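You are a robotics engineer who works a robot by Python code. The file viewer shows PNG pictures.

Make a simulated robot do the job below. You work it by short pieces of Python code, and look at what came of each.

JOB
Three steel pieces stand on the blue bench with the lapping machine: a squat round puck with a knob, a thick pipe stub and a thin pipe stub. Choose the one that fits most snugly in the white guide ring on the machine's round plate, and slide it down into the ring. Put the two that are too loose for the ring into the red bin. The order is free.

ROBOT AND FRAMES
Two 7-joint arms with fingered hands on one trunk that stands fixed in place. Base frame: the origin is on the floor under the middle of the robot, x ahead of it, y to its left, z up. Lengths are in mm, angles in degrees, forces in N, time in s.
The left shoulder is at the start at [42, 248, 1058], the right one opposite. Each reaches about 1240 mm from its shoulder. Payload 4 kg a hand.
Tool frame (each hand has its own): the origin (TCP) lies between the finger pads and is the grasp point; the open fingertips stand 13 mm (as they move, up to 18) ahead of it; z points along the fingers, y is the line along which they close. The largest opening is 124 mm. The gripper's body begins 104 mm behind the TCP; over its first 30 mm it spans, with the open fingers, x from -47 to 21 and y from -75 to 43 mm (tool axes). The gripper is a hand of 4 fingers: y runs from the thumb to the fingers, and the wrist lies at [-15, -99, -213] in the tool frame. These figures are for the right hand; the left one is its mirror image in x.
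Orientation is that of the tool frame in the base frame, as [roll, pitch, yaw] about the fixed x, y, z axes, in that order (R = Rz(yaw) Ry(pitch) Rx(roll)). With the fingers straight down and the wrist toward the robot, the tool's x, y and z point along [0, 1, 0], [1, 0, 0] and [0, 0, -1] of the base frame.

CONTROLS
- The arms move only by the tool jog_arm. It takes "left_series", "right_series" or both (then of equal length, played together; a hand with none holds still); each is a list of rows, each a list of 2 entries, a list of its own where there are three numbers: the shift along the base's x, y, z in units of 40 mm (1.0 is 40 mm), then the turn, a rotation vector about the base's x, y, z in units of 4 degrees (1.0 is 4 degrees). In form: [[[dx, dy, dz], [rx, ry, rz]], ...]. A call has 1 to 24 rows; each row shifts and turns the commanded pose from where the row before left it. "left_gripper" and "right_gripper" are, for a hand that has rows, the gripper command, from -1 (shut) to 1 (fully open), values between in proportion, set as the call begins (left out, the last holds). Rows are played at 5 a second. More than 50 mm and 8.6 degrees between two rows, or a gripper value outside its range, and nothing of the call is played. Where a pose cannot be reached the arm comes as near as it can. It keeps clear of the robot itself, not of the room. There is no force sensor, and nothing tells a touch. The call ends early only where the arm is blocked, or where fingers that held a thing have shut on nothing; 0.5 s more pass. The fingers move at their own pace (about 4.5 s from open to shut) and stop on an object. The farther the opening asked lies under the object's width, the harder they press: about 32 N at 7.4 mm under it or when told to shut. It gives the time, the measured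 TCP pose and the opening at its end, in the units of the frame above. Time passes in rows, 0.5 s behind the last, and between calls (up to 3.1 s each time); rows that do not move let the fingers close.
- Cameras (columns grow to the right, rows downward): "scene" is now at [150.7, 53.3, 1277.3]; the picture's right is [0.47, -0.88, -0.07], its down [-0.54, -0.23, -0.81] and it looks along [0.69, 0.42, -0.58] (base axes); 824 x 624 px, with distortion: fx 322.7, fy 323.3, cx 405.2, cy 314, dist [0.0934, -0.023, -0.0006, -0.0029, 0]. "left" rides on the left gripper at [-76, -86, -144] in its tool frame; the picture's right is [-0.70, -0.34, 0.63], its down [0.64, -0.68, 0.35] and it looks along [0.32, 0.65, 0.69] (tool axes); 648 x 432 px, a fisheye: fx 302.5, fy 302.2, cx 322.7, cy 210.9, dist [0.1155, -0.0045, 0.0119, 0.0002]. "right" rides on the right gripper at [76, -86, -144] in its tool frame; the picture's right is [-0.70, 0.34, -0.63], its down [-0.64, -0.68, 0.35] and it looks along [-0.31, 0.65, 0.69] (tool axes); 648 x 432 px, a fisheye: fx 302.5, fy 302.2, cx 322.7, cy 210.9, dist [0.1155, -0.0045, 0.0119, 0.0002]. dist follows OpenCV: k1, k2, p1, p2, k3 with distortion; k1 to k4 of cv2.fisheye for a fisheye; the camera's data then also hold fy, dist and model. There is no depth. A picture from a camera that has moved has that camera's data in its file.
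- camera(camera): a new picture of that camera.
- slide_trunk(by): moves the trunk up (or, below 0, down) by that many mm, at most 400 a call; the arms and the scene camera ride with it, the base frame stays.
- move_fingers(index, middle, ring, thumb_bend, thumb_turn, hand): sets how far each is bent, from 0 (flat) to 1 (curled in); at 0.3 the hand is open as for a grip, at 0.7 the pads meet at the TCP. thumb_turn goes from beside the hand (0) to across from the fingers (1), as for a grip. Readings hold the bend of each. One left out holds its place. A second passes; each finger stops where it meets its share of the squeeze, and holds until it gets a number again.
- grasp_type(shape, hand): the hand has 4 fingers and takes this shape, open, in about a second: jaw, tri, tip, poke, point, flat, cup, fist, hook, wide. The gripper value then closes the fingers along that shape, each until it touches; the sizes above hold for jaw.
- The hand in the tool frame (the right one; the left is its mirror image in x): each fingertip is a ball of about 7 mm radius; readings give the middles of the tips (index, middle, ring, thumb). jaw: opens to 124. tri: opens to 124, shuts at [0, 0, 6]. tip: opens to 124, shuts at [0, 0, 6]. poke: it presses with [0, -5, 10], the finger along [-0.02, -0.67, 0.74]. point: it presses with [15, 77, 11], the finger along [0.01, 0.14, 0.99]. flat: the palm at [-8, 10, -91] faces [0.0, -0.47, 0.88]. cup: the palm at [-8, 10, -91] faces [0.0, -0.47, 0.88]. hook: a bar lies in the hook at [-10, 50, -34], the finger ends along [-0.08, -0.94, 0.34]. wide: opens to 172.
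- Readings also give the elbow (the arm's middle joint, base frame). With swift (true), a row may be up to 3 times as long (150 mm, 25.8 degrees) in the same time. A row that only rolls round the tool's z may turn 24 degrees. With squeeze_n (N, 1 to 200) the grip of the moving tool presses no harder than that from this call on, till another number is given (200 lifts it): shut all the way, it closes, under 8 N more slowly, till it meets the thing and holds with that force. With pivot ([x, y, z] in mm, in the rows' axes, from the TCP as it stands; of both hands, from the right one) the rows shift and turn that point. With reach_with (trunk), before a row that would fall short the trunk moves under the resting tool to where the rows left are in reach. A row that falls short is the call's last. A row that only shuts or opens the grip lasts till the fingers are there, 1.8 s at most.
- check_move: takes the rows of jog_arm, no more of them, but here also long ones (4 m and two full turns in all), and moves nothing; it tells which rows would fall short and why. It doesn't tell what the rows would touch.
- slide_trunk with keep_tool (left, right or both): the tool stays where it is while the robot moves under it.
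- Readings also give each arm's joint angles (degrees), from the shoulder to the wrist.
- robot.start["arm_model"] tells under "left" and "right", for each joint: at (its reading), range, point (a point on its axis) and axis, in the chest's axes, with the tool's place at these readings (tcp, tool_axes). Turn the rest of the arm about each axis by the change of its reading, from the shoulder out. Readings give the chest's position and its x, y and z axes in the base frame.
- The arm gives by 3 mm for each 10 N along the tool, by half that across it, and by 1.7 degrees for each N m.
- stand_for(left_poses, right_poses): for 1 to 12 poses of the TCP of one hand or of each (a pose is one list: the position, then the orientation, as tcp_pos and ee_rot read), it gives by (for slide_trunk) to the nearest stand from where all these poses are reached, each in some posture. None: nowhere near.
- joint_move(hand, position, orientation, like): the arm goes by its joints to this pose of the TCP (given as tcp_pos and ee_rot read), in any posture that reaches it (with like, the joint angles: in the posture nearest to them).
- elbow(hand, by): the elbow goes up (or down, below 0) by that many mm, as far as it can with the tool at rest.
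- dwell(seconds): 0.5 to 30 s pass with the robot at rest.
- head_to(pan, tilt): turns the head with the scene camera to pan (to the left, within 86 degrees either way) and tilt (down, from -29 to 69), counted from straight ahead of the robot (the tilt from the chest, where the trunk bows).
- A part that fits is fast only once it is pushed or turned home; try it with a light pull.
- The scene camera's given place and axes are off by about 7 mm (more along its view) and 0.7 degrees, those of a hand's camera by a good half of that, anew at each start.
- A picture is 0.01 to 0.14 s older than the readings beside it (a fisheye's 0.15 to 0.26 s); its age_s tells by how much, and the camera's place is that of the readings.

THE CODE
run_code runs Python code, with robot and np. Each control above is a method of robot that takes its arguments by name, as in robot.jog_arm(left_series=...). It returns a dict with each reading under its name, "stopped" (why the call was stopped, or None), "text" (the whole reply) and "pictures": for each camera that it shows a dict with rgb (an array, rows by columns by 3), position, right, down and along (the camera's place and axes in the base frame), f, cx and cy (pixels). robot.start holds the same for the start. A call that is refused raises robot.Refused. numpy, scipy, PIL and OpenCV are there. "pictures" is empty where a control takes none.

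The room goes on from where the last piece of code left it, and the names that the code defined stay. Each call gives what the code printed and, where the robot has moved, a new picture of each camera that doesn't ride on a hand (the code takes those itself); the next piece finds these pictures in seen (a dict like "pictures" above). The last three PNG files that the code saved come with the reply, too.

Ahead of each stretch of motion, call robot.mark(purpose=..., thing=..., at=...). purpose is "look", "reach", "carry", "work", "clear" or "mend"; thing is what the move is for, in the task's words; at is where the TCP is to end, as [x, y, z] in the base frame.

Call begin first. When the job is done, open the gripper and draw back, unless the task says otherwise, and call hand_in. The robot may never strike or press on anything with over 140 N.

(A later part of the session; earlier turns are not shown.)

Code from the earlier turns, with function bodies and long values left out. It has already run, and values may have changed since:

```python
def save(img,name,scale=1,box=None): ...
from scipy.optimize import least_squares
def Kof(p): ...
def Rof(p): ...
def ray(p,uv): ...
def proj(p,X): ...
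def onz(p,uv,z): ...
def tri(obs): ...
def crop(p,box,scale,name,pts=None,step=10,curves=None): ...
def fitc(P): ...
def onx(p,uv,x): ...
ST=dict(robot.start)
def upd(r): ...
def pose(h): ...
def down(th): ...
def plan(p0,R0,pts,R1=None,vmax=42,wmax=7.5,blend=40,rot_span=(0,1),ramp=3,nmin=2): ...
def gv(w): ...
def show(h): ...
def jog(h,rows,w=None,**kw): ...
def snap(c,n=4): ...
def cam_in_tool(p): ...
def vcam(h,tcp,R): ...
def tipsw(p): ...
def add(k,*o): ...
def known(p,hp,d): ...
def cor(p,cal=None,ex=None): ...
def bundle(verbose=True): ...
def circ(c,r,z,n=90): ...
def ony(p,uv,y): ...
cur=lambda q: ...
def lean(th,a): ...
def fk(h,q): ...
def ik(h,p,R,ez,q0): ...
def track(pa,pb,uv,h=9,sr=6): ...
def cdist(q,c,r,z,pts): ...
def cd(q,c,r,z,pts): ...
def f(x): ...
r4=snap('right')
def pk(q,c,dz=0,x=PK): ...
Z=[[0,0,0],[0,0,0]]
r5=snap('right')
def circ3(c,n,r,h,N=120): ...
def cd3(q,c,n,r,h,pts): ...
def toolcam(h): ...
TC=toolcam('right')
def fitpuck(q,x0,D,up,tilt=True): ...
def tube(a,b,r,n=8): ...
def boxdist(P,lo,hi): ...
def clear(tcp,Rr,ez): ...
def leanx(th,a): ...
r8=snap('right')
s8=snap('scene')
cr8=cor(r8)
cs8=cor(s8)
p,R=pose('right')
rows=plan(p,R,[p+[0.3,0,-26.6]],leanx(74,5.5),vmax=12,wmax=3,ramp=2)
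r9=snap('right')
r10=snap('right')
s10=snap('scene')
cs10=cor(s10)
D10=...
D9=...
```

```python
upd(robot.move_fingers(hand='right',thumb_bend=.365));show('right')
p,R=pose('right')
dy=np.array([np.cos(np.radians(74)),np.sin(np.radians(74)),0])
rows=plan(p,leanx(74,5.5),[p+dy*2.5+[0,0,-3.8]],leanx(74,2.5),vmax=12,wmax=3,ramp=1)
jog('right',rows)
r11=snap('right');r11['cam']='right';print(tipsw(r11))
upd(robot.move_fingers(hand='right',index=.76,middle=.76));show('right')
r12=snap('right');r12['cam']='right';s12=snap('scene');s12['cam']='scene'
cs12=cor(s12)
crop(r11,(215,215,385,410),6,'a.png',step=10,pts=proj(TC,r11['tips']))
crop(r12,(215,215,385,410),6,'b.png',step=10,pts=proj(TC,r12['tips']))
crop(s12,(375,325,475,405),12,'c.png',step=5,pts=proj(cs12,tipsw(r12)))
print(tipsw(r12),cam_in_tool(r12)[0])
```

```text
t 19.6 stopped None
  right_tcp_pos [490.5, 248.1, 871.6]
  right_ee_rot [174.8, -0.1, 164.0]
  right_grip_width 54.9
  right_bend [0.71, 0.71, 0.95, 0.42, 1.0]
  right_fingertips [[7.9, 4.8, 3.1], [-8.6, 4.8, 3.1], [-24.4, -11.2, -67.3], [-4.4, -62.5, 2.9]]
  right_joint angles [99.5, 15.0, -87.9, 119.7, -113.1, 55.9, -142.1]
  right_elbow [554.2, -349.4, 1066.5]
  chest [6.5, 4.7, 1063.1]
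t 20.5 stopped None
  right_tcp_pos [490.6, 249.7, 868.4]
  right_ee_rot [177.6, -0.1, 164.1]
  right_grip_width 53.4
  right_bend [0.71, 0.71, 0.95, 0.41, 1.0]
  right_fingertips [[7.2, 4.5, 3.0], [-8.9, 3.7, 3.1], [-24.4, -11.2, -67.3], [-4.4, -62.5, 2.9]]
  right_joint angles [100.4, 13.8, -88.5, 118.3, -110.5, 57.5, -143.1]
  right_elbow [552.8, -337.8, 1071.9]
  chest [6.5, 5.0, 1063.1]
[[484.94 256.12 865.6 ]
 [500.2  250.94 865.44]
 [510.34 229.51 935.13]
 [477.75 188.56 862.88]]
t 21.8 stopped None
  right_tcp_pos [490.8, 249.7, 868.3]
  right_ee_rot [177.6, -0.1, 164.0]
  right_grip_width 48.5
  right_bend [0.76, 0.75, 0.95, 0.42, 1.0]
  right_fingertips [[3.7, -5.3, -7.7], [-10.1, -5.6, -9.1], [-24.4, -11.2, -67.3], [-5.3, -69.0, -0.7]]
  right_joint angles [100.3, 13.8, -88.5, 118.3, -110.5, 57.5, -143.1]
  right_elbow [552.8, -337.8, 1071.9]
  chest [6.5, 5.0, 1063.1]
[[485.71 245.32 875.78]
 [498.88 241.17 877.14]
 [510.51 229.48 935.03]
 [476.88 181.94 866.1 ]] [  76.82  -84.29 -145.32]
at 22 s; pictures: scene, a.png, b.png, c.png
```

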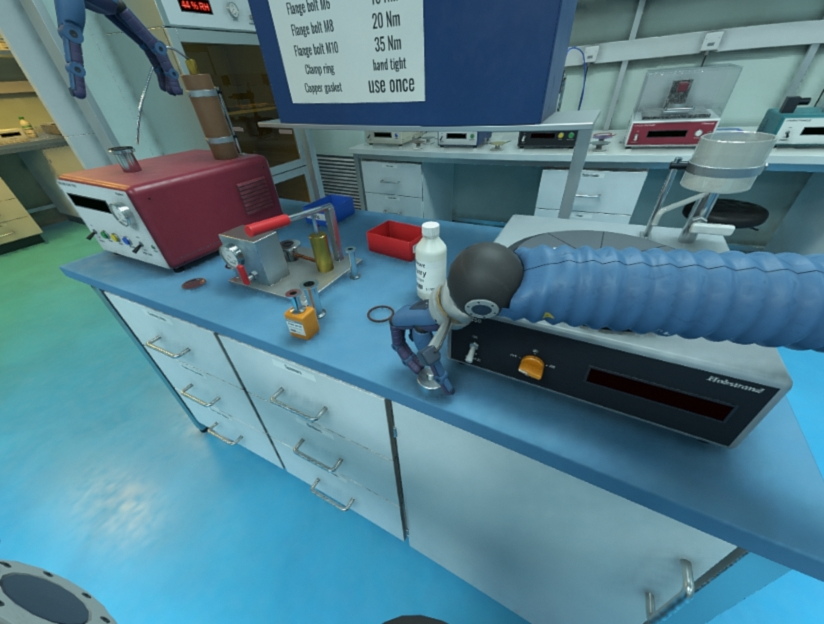

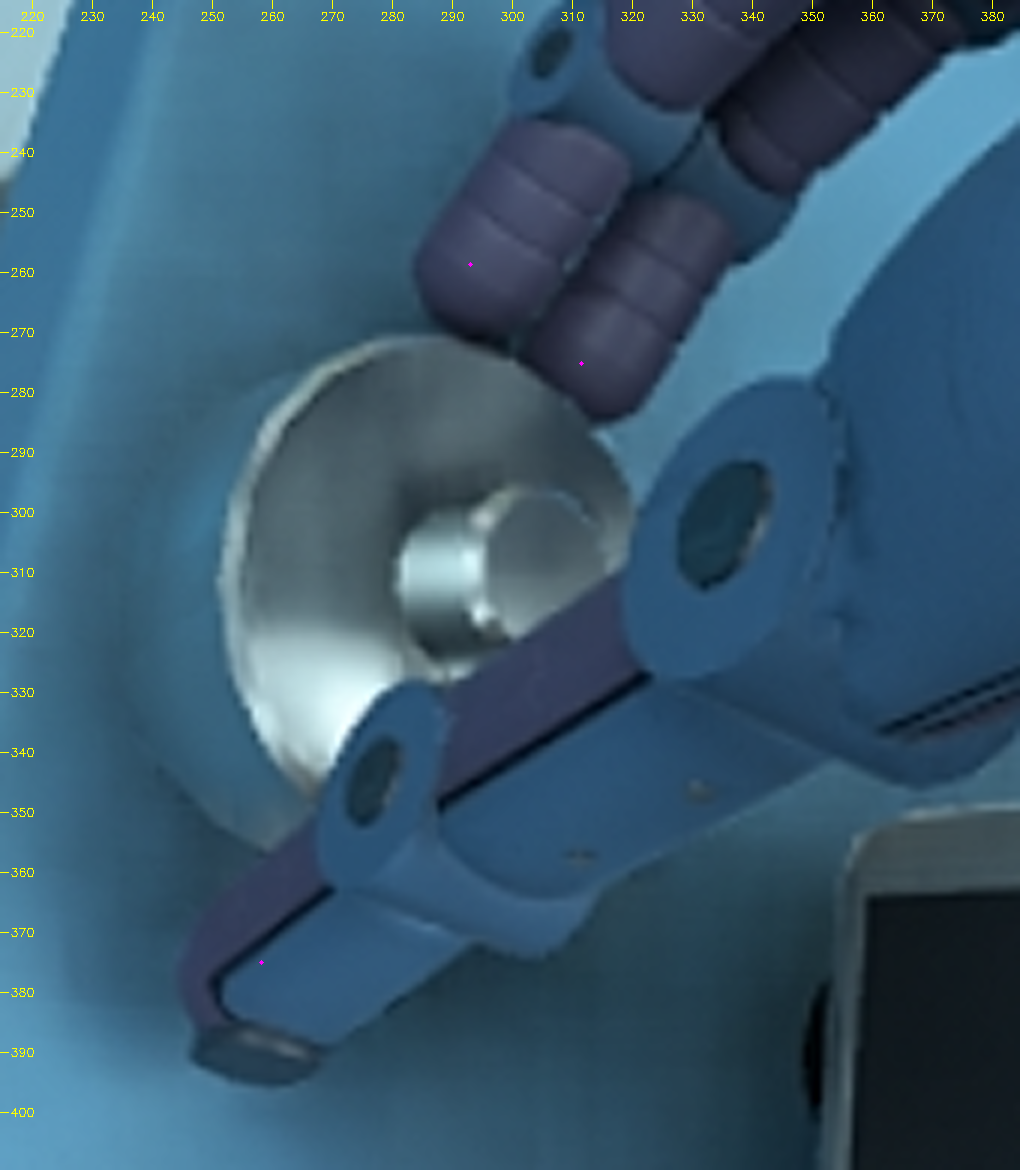

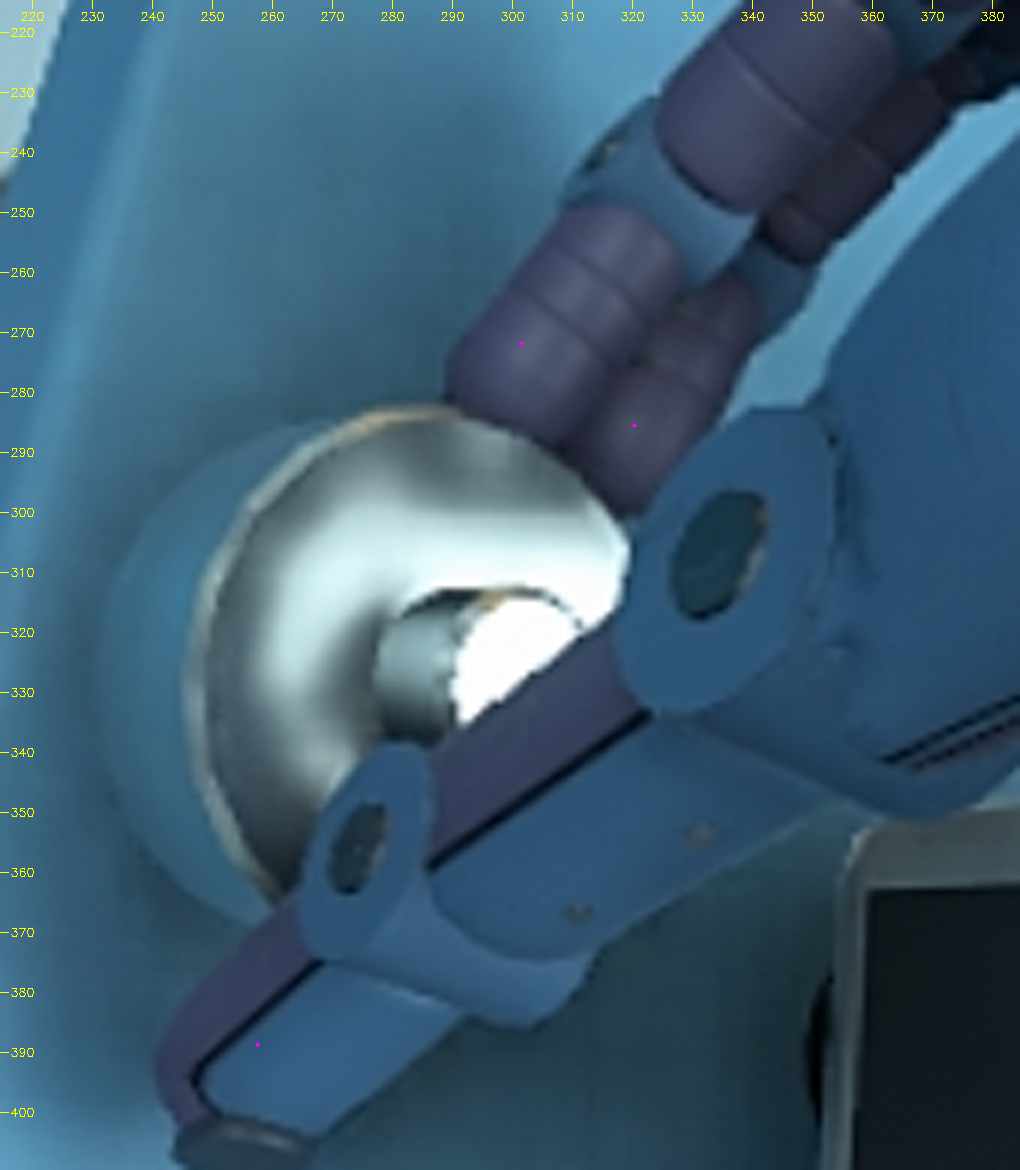

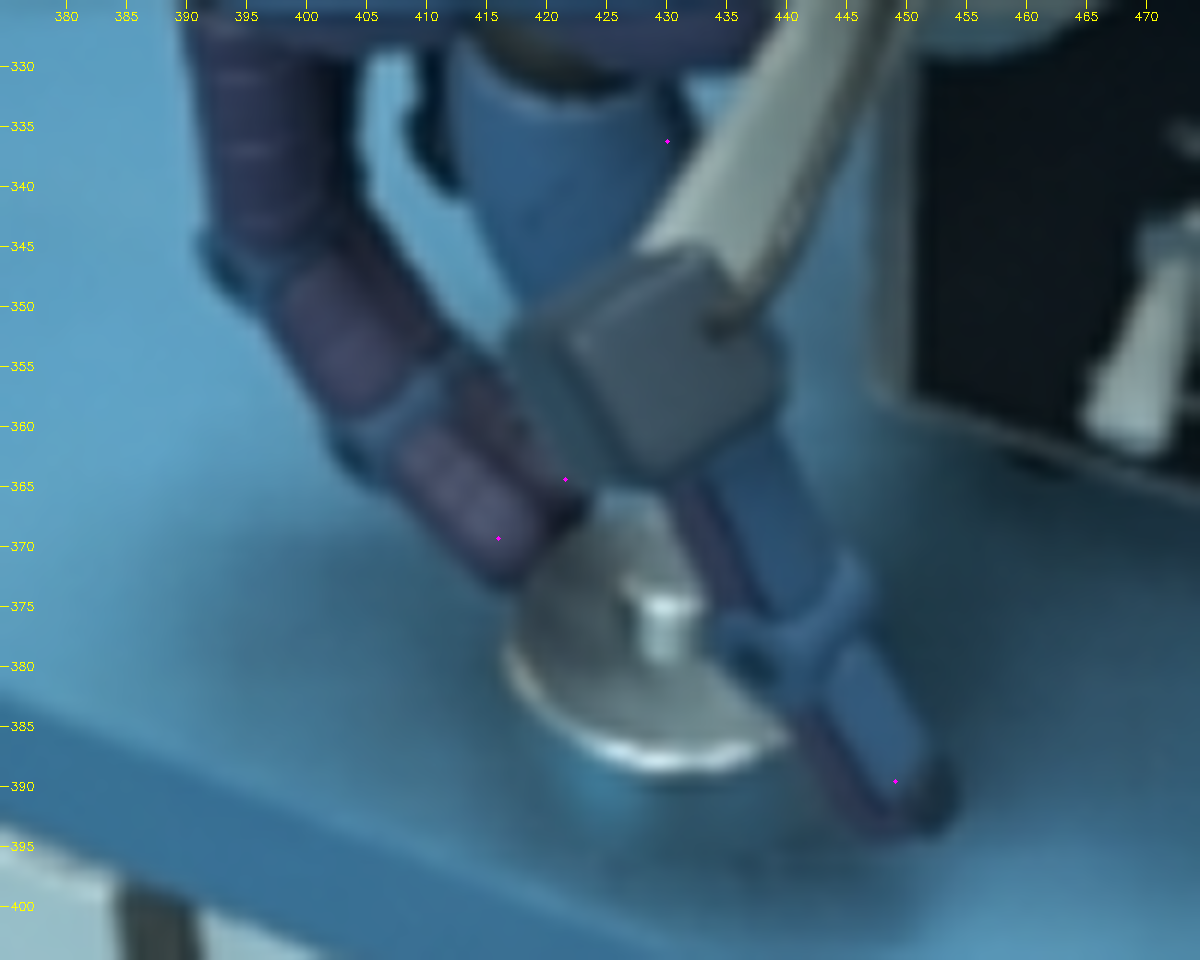

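```python
D12={'rim':[(245.3,327),(247,344),(252,357),(258.5,365),(248,311),(254,298),(263,289),(274,283.3)],'face':[(249,327),(250.3,343),(254.5,355),(251.5,311),(257.5,298.5),(266,289.5),(288,283.5),(300,286),(310,293),(318,302.5)],
 'bot':[(231,325),(233,342),(240,357),(233.5,310),(241,298)],'kb':[(277.3,325),(279.5,318),(279,334)],'kf':[(290,327),(292,319),(299,314.5),(306,315.3),(311,319.5)]}
D11={'rim':[(251,311),(253,328),(259,342),(253.3,295),(259,282.5),(268,274)],'face':[(255,311),(256.5,326),(261.5,339),(285,270.5),(298,273),(310,282),(318,294)],'kb':[(281,310),(283,303),(283,319)],'kf':[(295.8,308),(298,299.5),(305,297),(312,301),(298.5,317)]}
for hp,D in ((r11,D11),(r12,D12)):
    x=fitpuck(TC,[0,-30,-5],D,-1);n=np.array([x[3],x[4],-1]);n/=np.linalg.norm(n)
    print('  tips depth below face',-(hp['tips']-x[:3])@n,'radial',np.linalg.norm(np.cross(hp['tips']-x[:3],n),axis=1))
    print('  world',hp['tcp']+hp['R'].apply(x[:3]),hp['R'].apply(n))
def pk3(q,c,n): return [proj(q,circ3(c,n,a,b)) for a,b in((22.6,0),(24,-1.6),(24,-21.5),(8,0),(7,10))]
crop(r12,(220,255,340,385),9,'a.png',curves=pk3(TC,x[:3],n))
crop(s12,(400,350,465,405),16,'b.png',step=5,curves=pk3(cs12,r12['tcp']+r12['R'].apply(x[:3]),r12['R'].apply(n)))
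tip=r12['tips'][3];a=onx(TC,(274.5,356),10.7+tip[0]*.75);print(a,np.degrees(np.arctan2(a[1]-tip[1],tip[2]-a[2])))
```

```text
c [  0.6  -31.27 -13.55] tilt [-3.16  6.53] rms 0.53
  tips depth below face [ 12.72  12.02 -56.97  19.6 ] radial [37.88 38.02 25.91 29.79]
  world [481.33 219.27 880.63] [0.07 0.05 1.  ]
c [ -3.18 -36.59  -9.7 ] tilt [ 0.95 -4.52] rms 0.74
  tips depth below face [  4.35   3.16 -55.06   6.45] radial [31.8  31.6  37.16 33.08]
  world [483.68 213.29 876.46] [-0.05 -0.11  0.99]
[  6.72 -56.68 -24.59] 27.285929086584446
at 22 s; pictures: a.png, b.png
```

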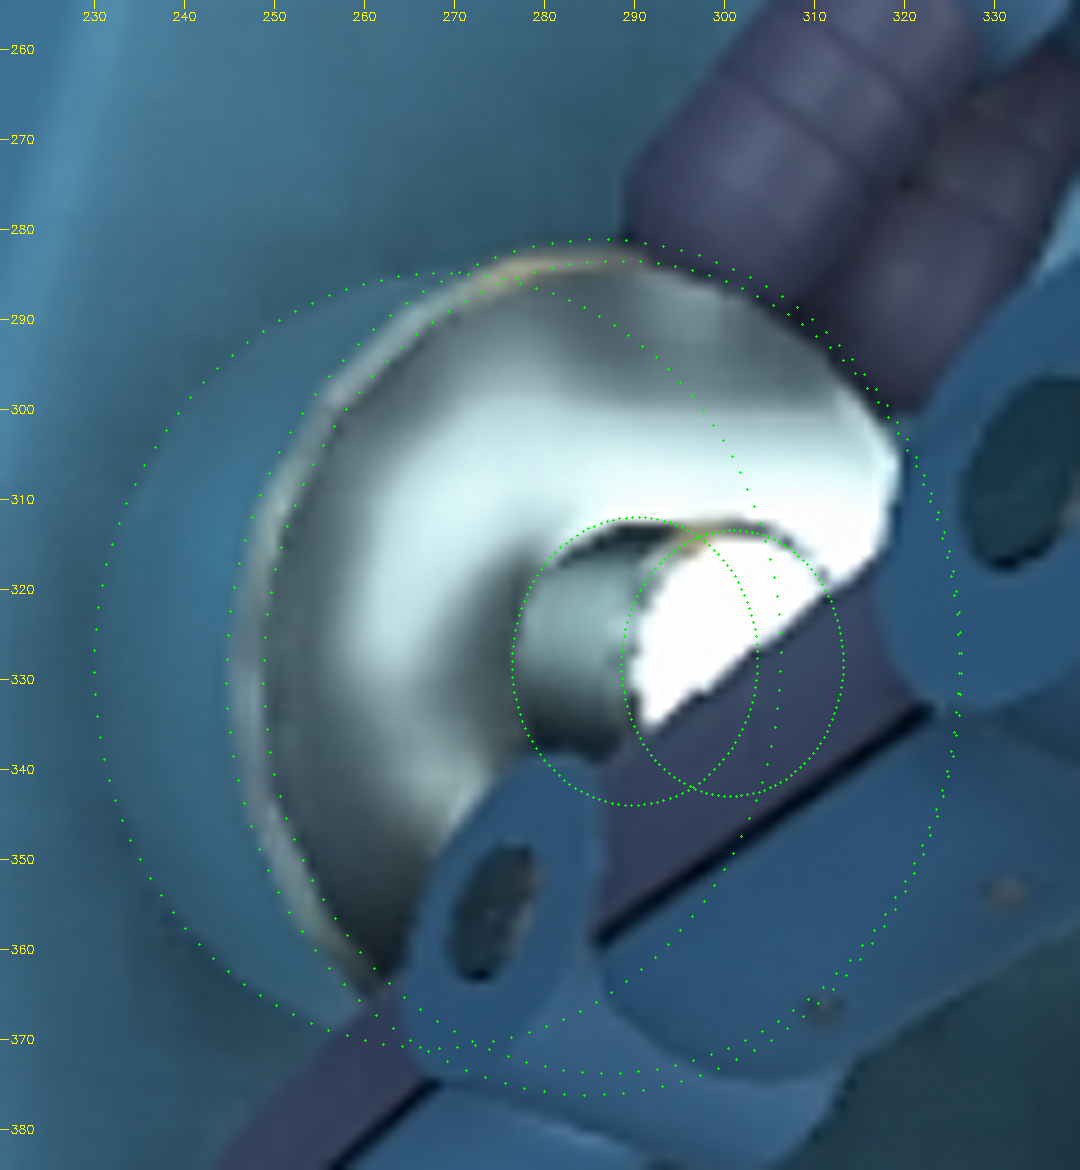

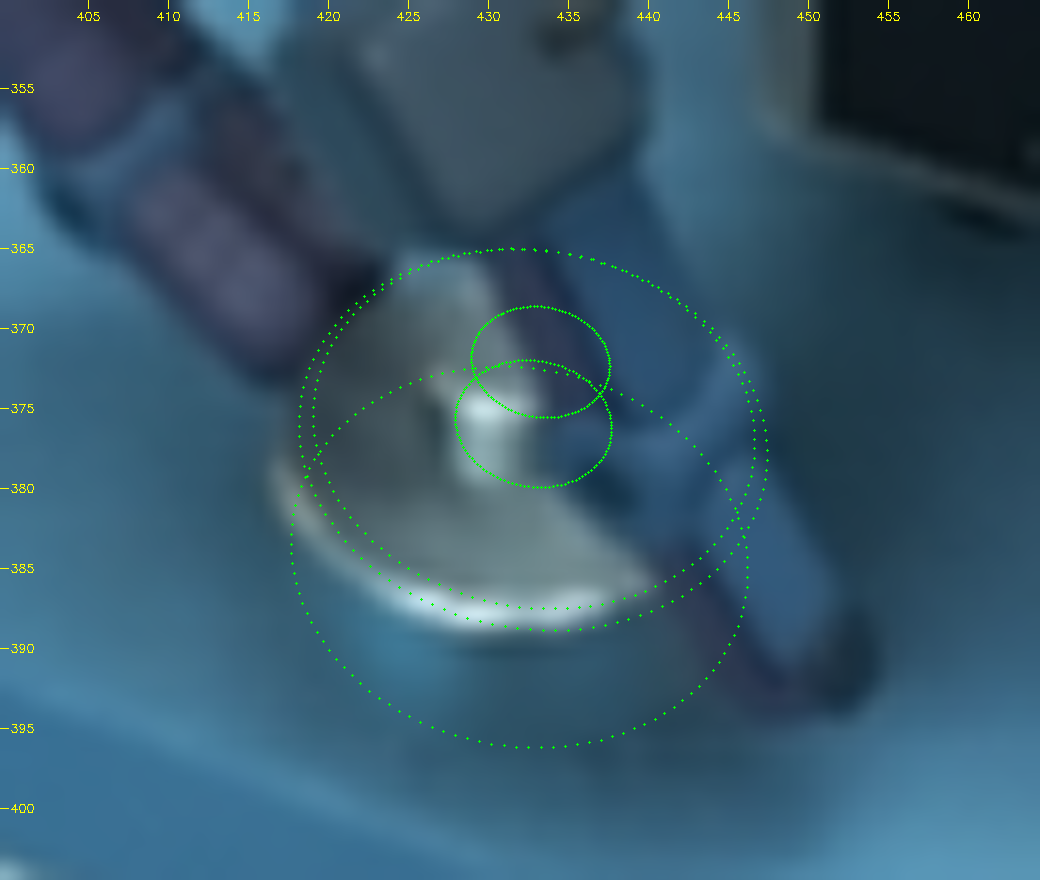

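```python
robot.mark(purpose='mend',thing='squat round puck with a knob',at=[469,175,872])
upd(robot.move_fingers(hand='right',index=.68,middle=.68));show('right')
p,R=pose('right')
rows=plan(p,R,[p+[0,-1,42],(474,188,912)],down(68),vmax=20,wmax=4,blend=12,ramp=2,rot_span=(.3,1))
jog('right',rows)
upd(robot.move_fingers(hand='right',index=.25,middle=.25,thumb_bend=.77));show('right')
r13=snap('right');r13['cam']='right';s13=snap('scene');s13['cam']='scene'
cs13=cor(s13)
crop(r13,(240,130,440,330),5,'a.png',step=10,pts=proj(TC,r13['tips']))
crop(s13,(385,305,505,405),10,'b.png',step=5,pts=proj(cs13,tipsw(r13)))
```

```text
t 23.1 stopped None
  right_tcp_pos [490.4, 250.3, 867.0]
  right_ee_rot [177.5, -0.1, 163.9]
  right_grip_width 64.7
  right_bend [0.68, 0.68, 0.95, 0.42, 1.0]
  right_fingertips [[7.4, 10.1, 5.0], [-9.4, 10.1, 5.3], [-24.4, -11.2, -67.3], [-5.3, -69.0, -0.7]]
  right_joint angles [100.3, 13.9, -88.5, 118.3, -110.7, 57.4, -143.1]
  right_elbow [552.8, -337.8, 1071.9]
  chest [6.6, 5.0, 1063.1]
t 24.9 stopped None
  right_tcp_pos [474.7, 188.7, 913.5]
  right_ee_rot [-180.0, 0.2, 158.4]
  right_grip_width 65.3
  right_bend [0.68, 0.68, 0.95, 0.42, 1.0]
  right_fingertips [[7.4, 10.1, 5.0], [-9.4, 10.1, 5.3], [-24.4, -11.2, -67.3], [-5.3, -69.0, -0.7]]
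  right_joint angles [104.3, 19.3, -85.8, 124.8, -107.1, 63.3, -137.2]
  right_elbow [541.2, -384.9, 1107.5]
  chest [6.5, 4.5, 1063.1]
t 26.2 stopped None
  right_tcp_pos [475.7, 187.9, 913.1]
  right_ee_rot [-180.0, 0.2, 158.4]
  right_grip_width 51.2
  right_bend [0.35, 0.37, 0.95, 0.75, 1.0]
  right_fingertips [[7.5, 59.7, 7.3], [-9.1, 57.0, 11.7], [-24.4, -11.2, -67.3], [3.7, -7.1, 7.8]]
  right_joint angles [104.3, 19.3, -85.7, 124.7, -107.0, 63.3, -137.3]
  right_elbow [541.2, -384.8, 1108.2]
  chest [6.5, 4.6, 1063.1]
at 26 s; pictures: scene, a.png, b.png
```

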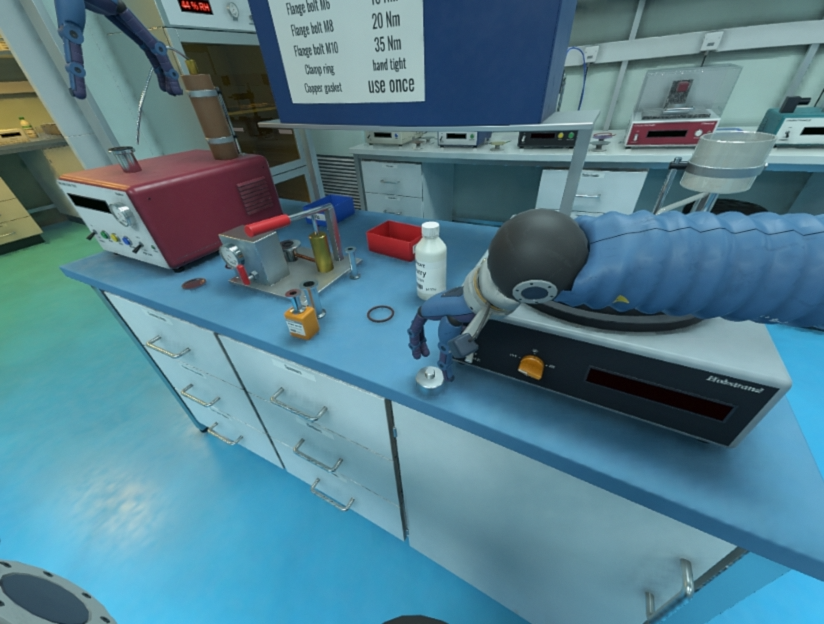

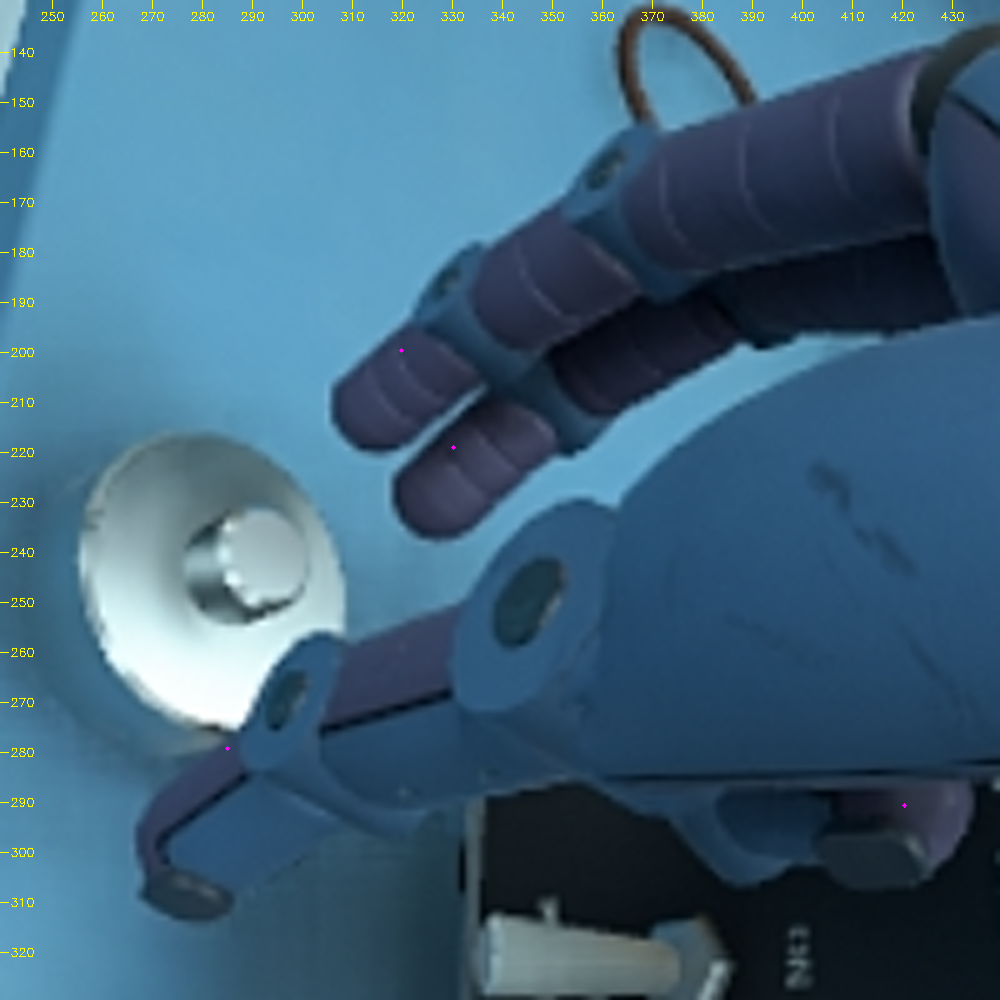

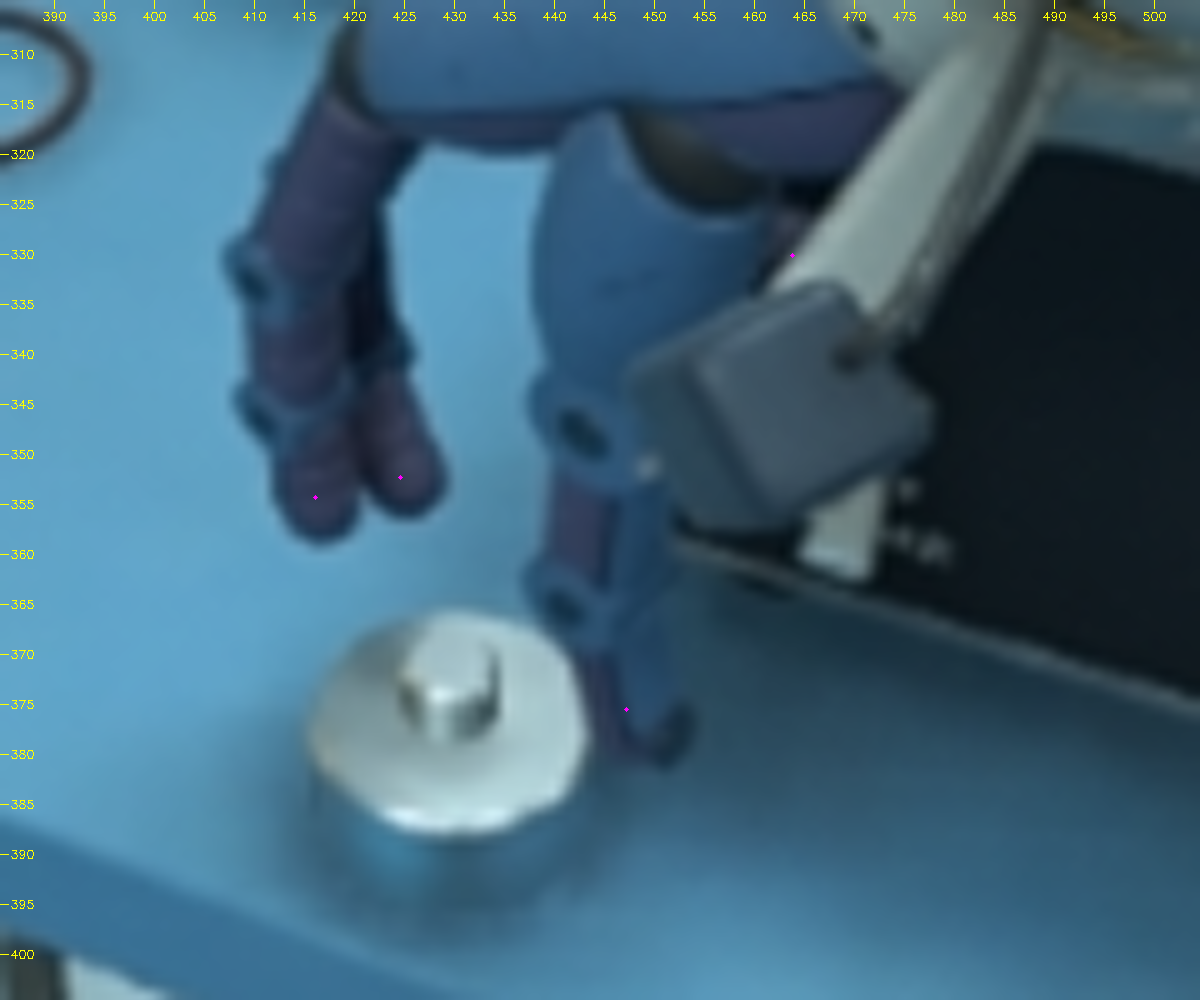

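```python
upd(robot.dwell(seconds=0.8));show('right')
r14=snap('right');r14['cam']='right';s14=snap('scene');s14['cam']='scene'
cs14=cor(s14)
crop(r14,(240,130,440,330),5,'a.png',step=10,pts=proj(TC,r14['tips']))
crop(s14,(385,305,505,405),10,'b.png',step=5,pts=proj(cs14,tipsw(r14)))
D13={'rim':[(255,241),(257,254),(263,265.5),(273,274),(257.5,228),(264,219.5)],'face':[(258,241),(277,215.7),(290,219),(301,229),(307.5,242),(308.5,253),(283,275)],'kb':[(276.5,243),(279,250.5),(278,236.5)],'kf':[(284.5,241),(291.5,231.5),(301,242),(294,250.5)]}
fitpuck(cor(r13),[486,220,873],D13,1,False)
fitpuck(cs14,[486,220,873],{'rim':[(415.3,378),(429.5,388),(420,385.3),(440,385)],'face':[(430,365.7),(420,369),(439,368.5)]},1,False)
print(fitc(onz(cs14,[(415.3,378),(429.5,388),(420,385.3),(440,385),(430,365.7),(420,369),(439,368.5)],872)))
```

```text
t 27.0 stopped None
  right_tcp_pos [475.6, 187.9, 913.1]
  right_ee_rot [-180.0, 0.2, 158.4]
  right_grip_width 54.4
  right_bend [0.25, 0.25, 0.95, 0.76, 1.0]
  right_fingertips [[9.0, 78.5, 2.1], [-9.1, 80.1, 5.0], [-24.4, -11.2, -67.3], [6.5, 9.0, 4.6]]
  right_joint angles [104.3, 19.3, -85.7, 124.7, -107.0, 63.3, -137.3]
  right_elbow [541.2, -384.8, 1108.2]
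  chest [6.5, 4.6, 1063.1]
c [484.78 217.69 876.14] tilt [0. 0.] rms 0.47
c [480.19 216.83 878.38] tilt [0. 0.] rms 0.09
(array([484.15, 218.73]), np.float64(48.51929998978122), np.float64(0.30416196869488726))
at 27 s; pictures: scene, a.png, b.png
```

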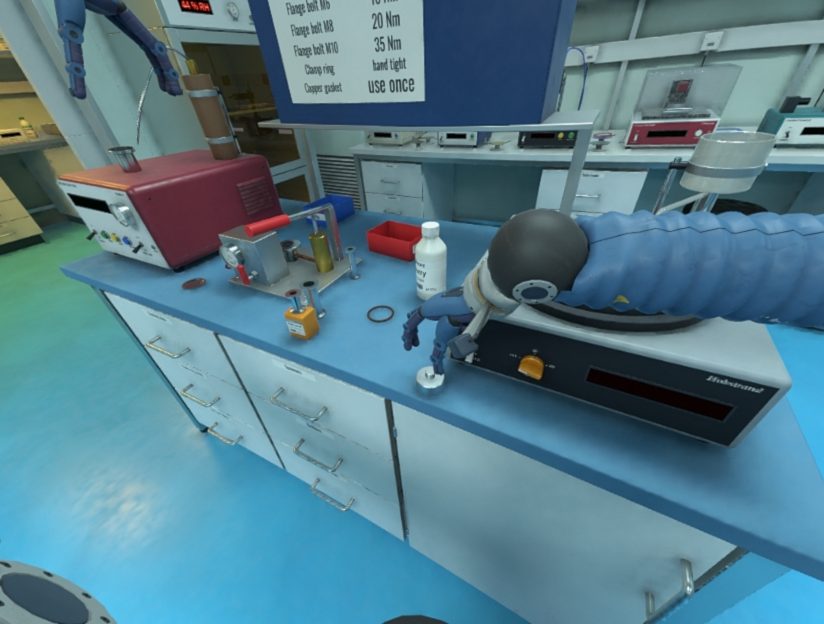

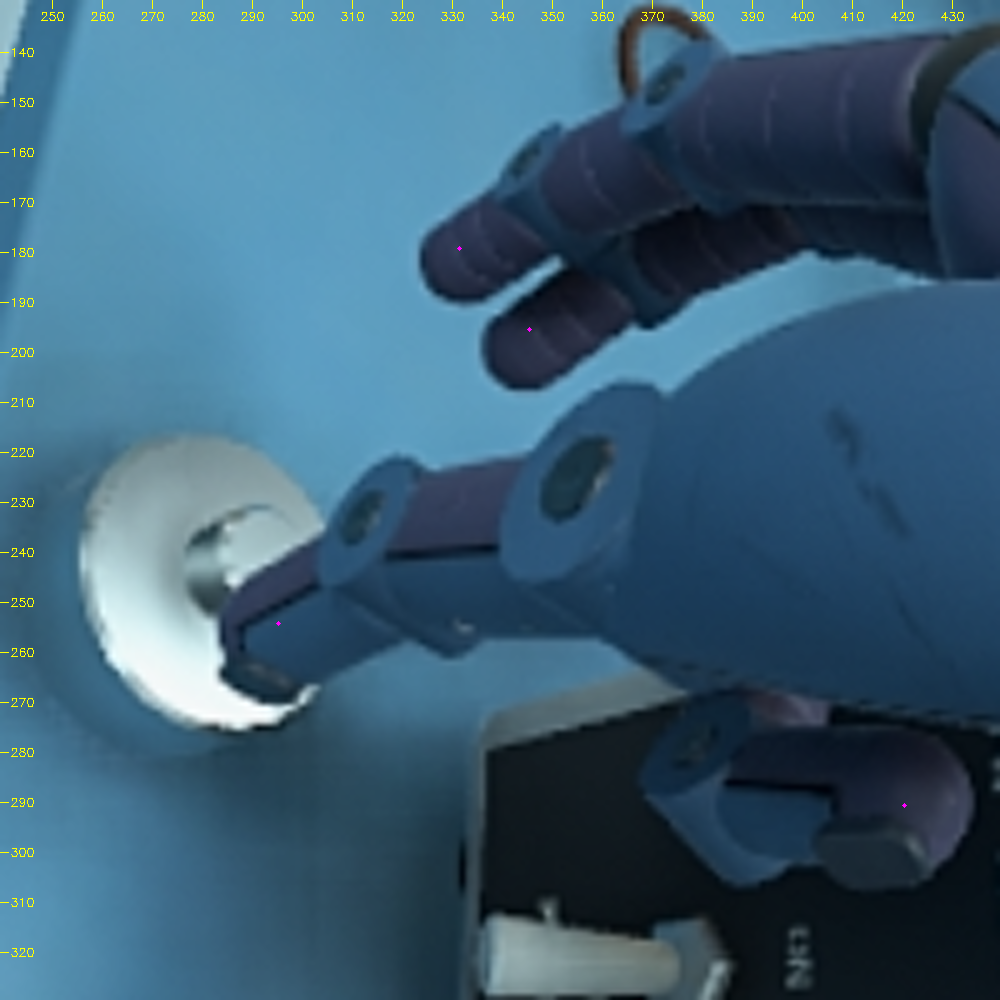

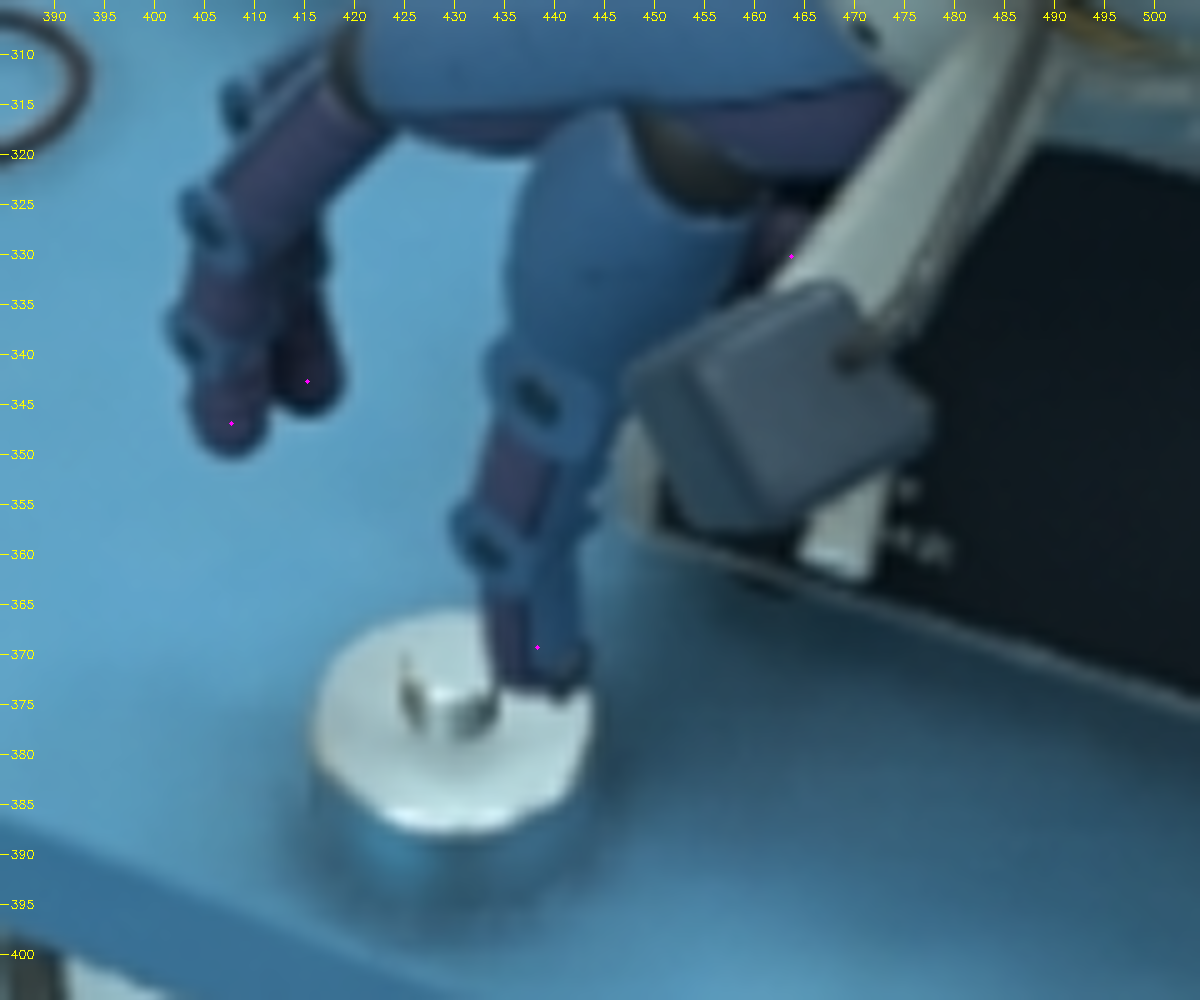

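```python
tip=r14['tips'][3]
for xx in (13,15,17):
    a=onx(TC,(312,233),xx);b=onx(TC,(355,225),xx+2);print(a,b,np.degrees(np.arctan2(a[1]-tip[1],tip[2]-a[2])),np.hypot(a[1]-tip[1],tip[2]-a[2]),np.hypot(*(a-b)[1:]))
def toolview(q,hp):
    o=dict(q);Ri=hp['R'].inv();o['position']=Ri.apply(q['position']-hp['tcp'])
    for k in('right','down','along'): o[k]=Ri.apply(q[k])
    return o
ts=toolview(cs14,r14)
print(tri([(TC,(312,233)),(ts,(433,359.5))]),tri([(TC,(355,225)),(ts,(438.3,344.7))]),onx(ts,(433,359.5),15.5),onx(ts,(438,369.5),6.5),onx(TC,(294,256),6.5))
print('idx dip',onx(TC,(345,162),17.4),onx(TC,(371.7,146.3),19),onx(TC,(332,181),9),onx(TC,(344.7,199),-9.1))
```

```text
[ 13.    12.44 -17.58] [ 15.    -0.38 -57.81] 8.806179289337717 22.440452145409715 42.22069210944724
[ 15.     9.06 -21.84] [ 17.    -3.42 -60.79] 0.1235619574729357 26.441504447075552 40.897849148912805
[ 17.     5.68 -26.11] [ 19.    -6.46 -63.77] -6.173394742490048 30.886072744217415 39.575128861398774
(array([ 11.97,  14.32, -15.73]), [np.float64(0.33399448596646697), np.float64(0.33399448596645165)]) (array([ 14.62,   0.33, -56.9 ]), [np.float64(0.20649191527035196), np.float64(0.20649191527036623)]) [ 15.5   10.78 -21.07] [6.5  9.49 5.48] [6.5  7.62 4.91]
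idx dip [ 17.4   70.29 -24.39] [ 19.    63.45 -51.76] [ 9.   74.68 -0.5 ] [-9.1  75.03  3.72]
at 27 s; pictures: none, as the robot has not moved
```

```python
G={'face':(22.6,0),'rim':(24,-1.6),'bot':(24,-21.5),'kb':(8,0),'kr':(8,9),'kf':(7,10)}
def fitxy(q,D,z,up,x0): 
    r=least_squares(lambda x:np.concatenate([cd3(q,np.r_[x,z],np.array([0,0,up*1.]),*G[k],v) for k,v in D.items()]),x0);return r.x
ct=fitxy(TC,D13,39.4,-1,[0,30]);print(ct)
p,R=pose('right')
pw=p+R.apply(np.r_[ct,39.4]);print(pw)
Rg=R
tg=pw-Rg.apply([3.2,42.8,0]);tg[2]=872.3;print(tg)
rows=plan(p,R,[(tg[0],tg[1],898),tg],vmax=12,blend=8,ramp=2)
jog('right',rows)
r15=snap('right');r15['cam']='right';s15=snap('scene');s15['cam']='scene'
cs15=cor(s15)
crop(r15,(260,150,400,300),7,'a.png',step=10,pts=proj(TC,r15['tips']),curves=pk3(TC,np.array([3.2,42.8,-1.5]),np.array([0,0,-1.])))
crop(s15,(385,325,485,415),11,'b.png',step=5,pts=proj(cs15,tipsw(r15)))
print(tipsw(r15),cam_in_tool(r15)[0])
```

```text
[ 2.11 32.01]
[485.55 218.39 873.69]
[472.77 177.41 872.3 ]
t 28.6 stopped None
  right_tcp_pos [472.5, 178.5, 869.9]
  right_ee_rot [-180.0, 0.2, 158.4]
  right_grip_width 54.5
  right_bend [0.25, 0.25, 0.95, 0.77, 1.0]
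  right_fingertips [[8.6, 78.4, 1.5], [-9.1, 80.1, 5.0], [-24.4, -11.2, -67.3], [6.5, 9.0, 4.6]]
  right_joint angles [102.0, 20.4, -88.7, 126.4, -111.5, 61.7, -136.1]
  right_elbow [539.4, -396.9, 1087.8]
  chest [7.0, 4.2, 1063.7]
[[493.37 254.56 868.37]
 [510.46 249.62 864.93]
 [490.84 159.19 937.28]
 [469.78 189.25 865.28]] [  77.07  -84.92 -147.17]
at 29 s; pictures: scene, a.png, b.png
```

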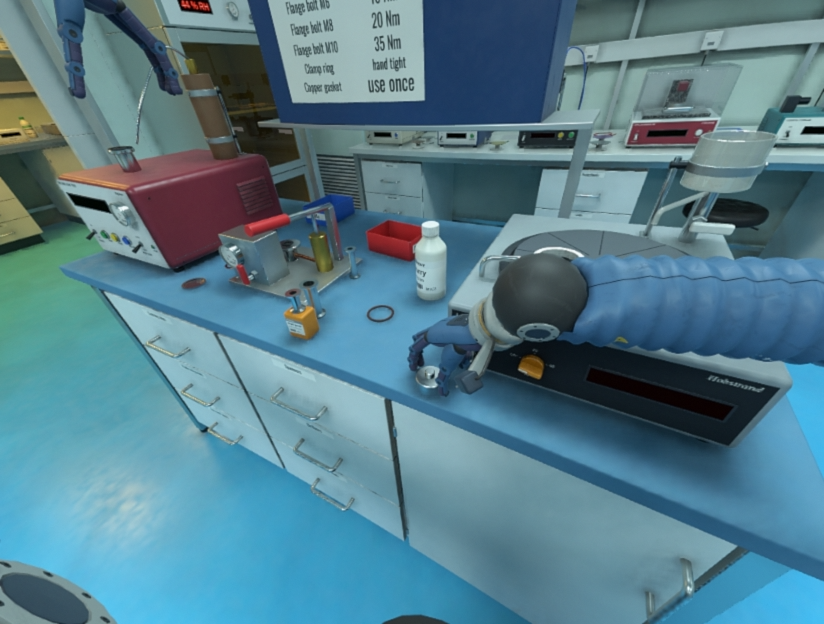

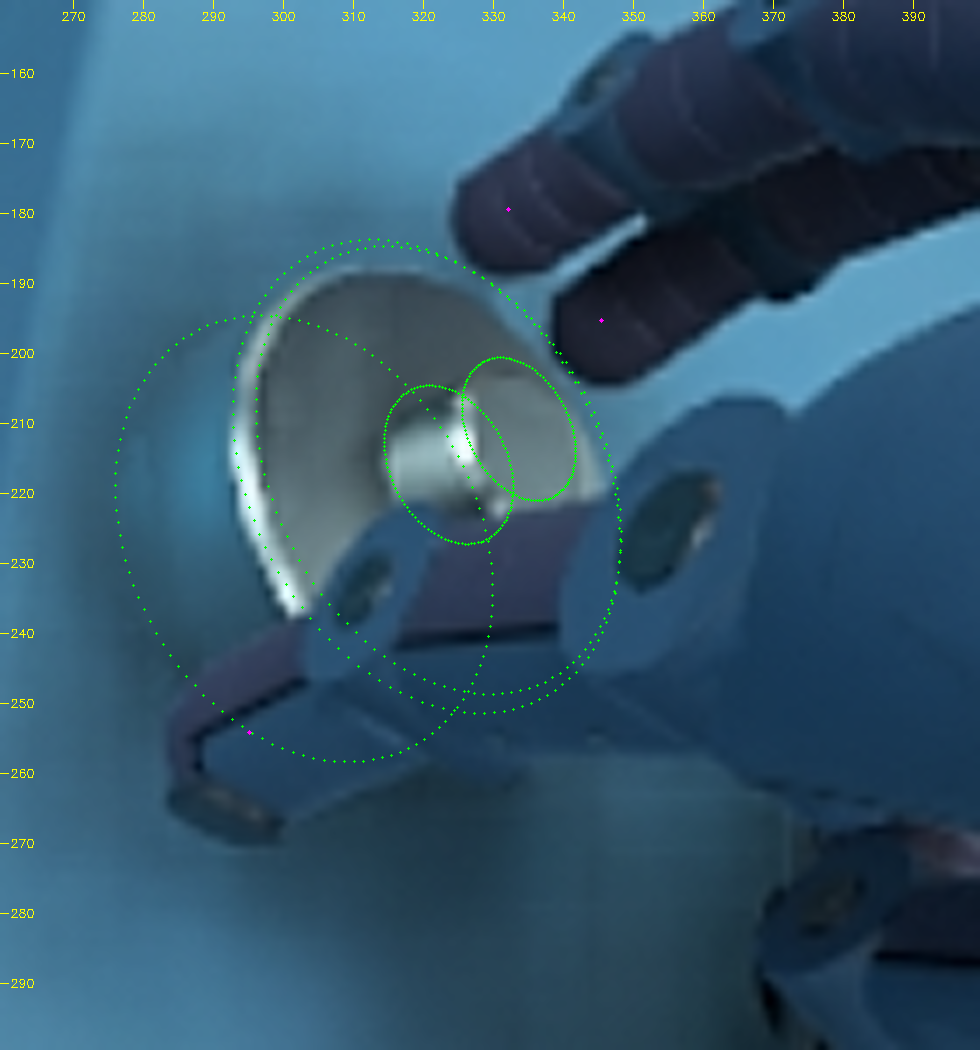

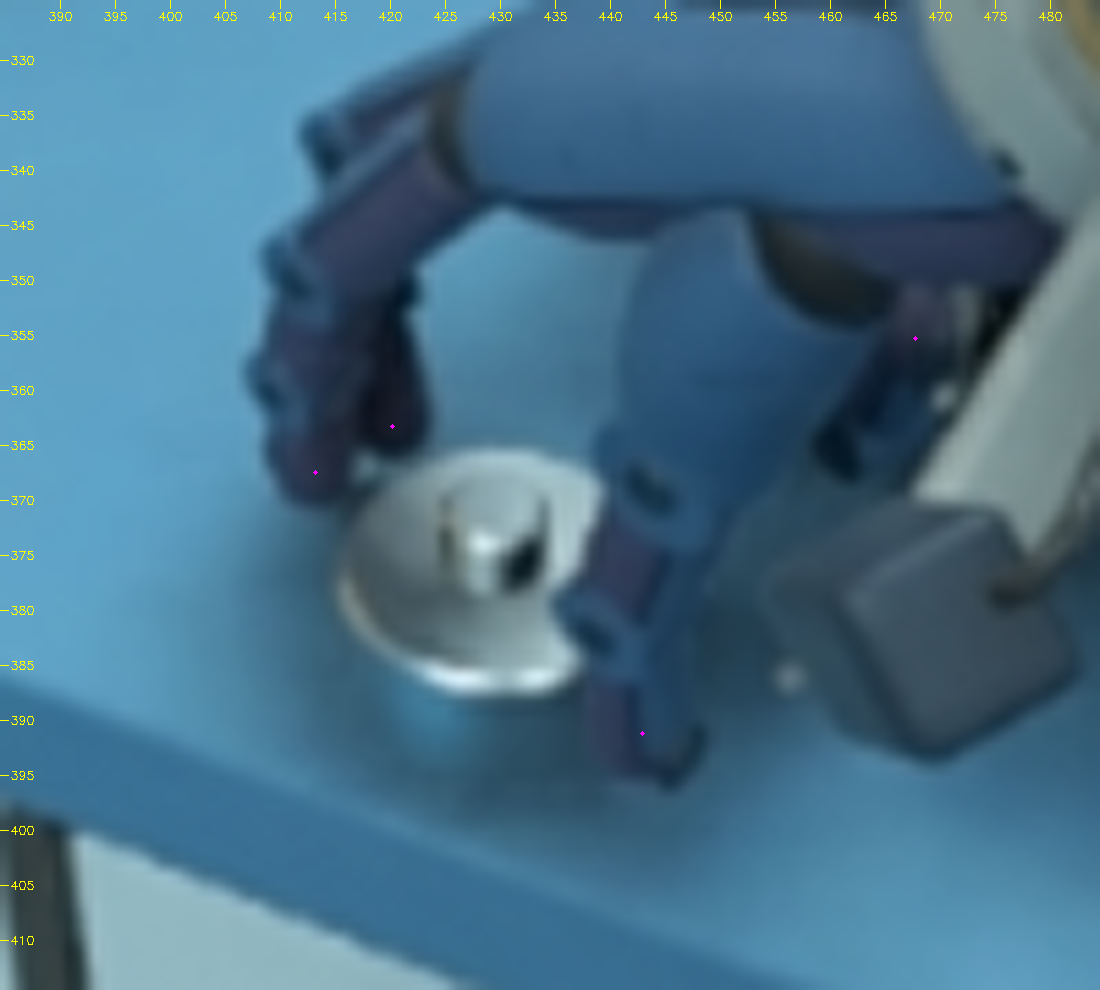

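```python
upd(robot.move_fingers(hand='right',index=.40,middle=.40,thumb_bend=.795));show('right')
r16=snap('right');r16['cam']='right'
robot.mark(purpose='carry',thing='squat round puck with a knob',at=[648,50,1034])
p,R=pose('right')
rows=[Z]+plan(p,R,[p+[0,3,22]],vmax=9,ramp=2)
jog('right',rows)
r17=snap('right');r17['cam']='right';s17=snap('scene');s17['cam']='scene'
cs17=cor(s17)
crop(r16,(260,160,380,290),8,'a.png',step=10,pts=proj(TC,r16['tips']))
crop(r17,(260,160,380,290),8,'b.png',step=5,pts=proj(TC,r17['tips']))
crop(s17,(385,315,485,405),11,'c.png',step=5,pts=proj(cs17,tipsw(r17)))
```

```text
t 29.8 stopped None
  right_tcp_pos [471.8, 177.7, 872.4]
  right_ee_rot [179.9, 0.2, 158.4]
  right_grip_width 41.4
  right_bend [0.33, 0.35, 0.95, 0.78, 0.99]
  right_fingertips [[8.5, 63.5, 6.1], [-8.7, 60.4, 7.1], [-24.4, -11.2, -67.3], [8.2, 8.6, 5.9]]
  right_joint angles [102.0, 20.5, -88.7, 126.4, -111.5, 61.6, -136.2]
  right_elbow [542.5, -396.9, 1086.0]
  chest [6.9, 4.1, 1063.7]
t 31.0 stopped None
  right_tcp_pos [471.7, 180.5, 894.9]
  right_ee_rot [-179.9, 0.1, 158.4]
  right_grip_width 41.4
  right_bend [0.33, 0.35, 0.95, 0.78, 0.99]
  right_fingertips [[8.5, 63.5, 6.1], [-9.1, 60.6, 7.7], [-24.4, -11.2, -67.3], [8.2, 8.6, 5.9]]
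  right_joint angles [103.5, 20.0, -87.2, 125.8, -108.7, 62.5, -136.7]
  right_elbow [540.7, -391.1, 1100.4]
  chest [7.0, 4.3, 1063.7]
at 31 s; pictures: scene, a.png, b.png, c.png
```

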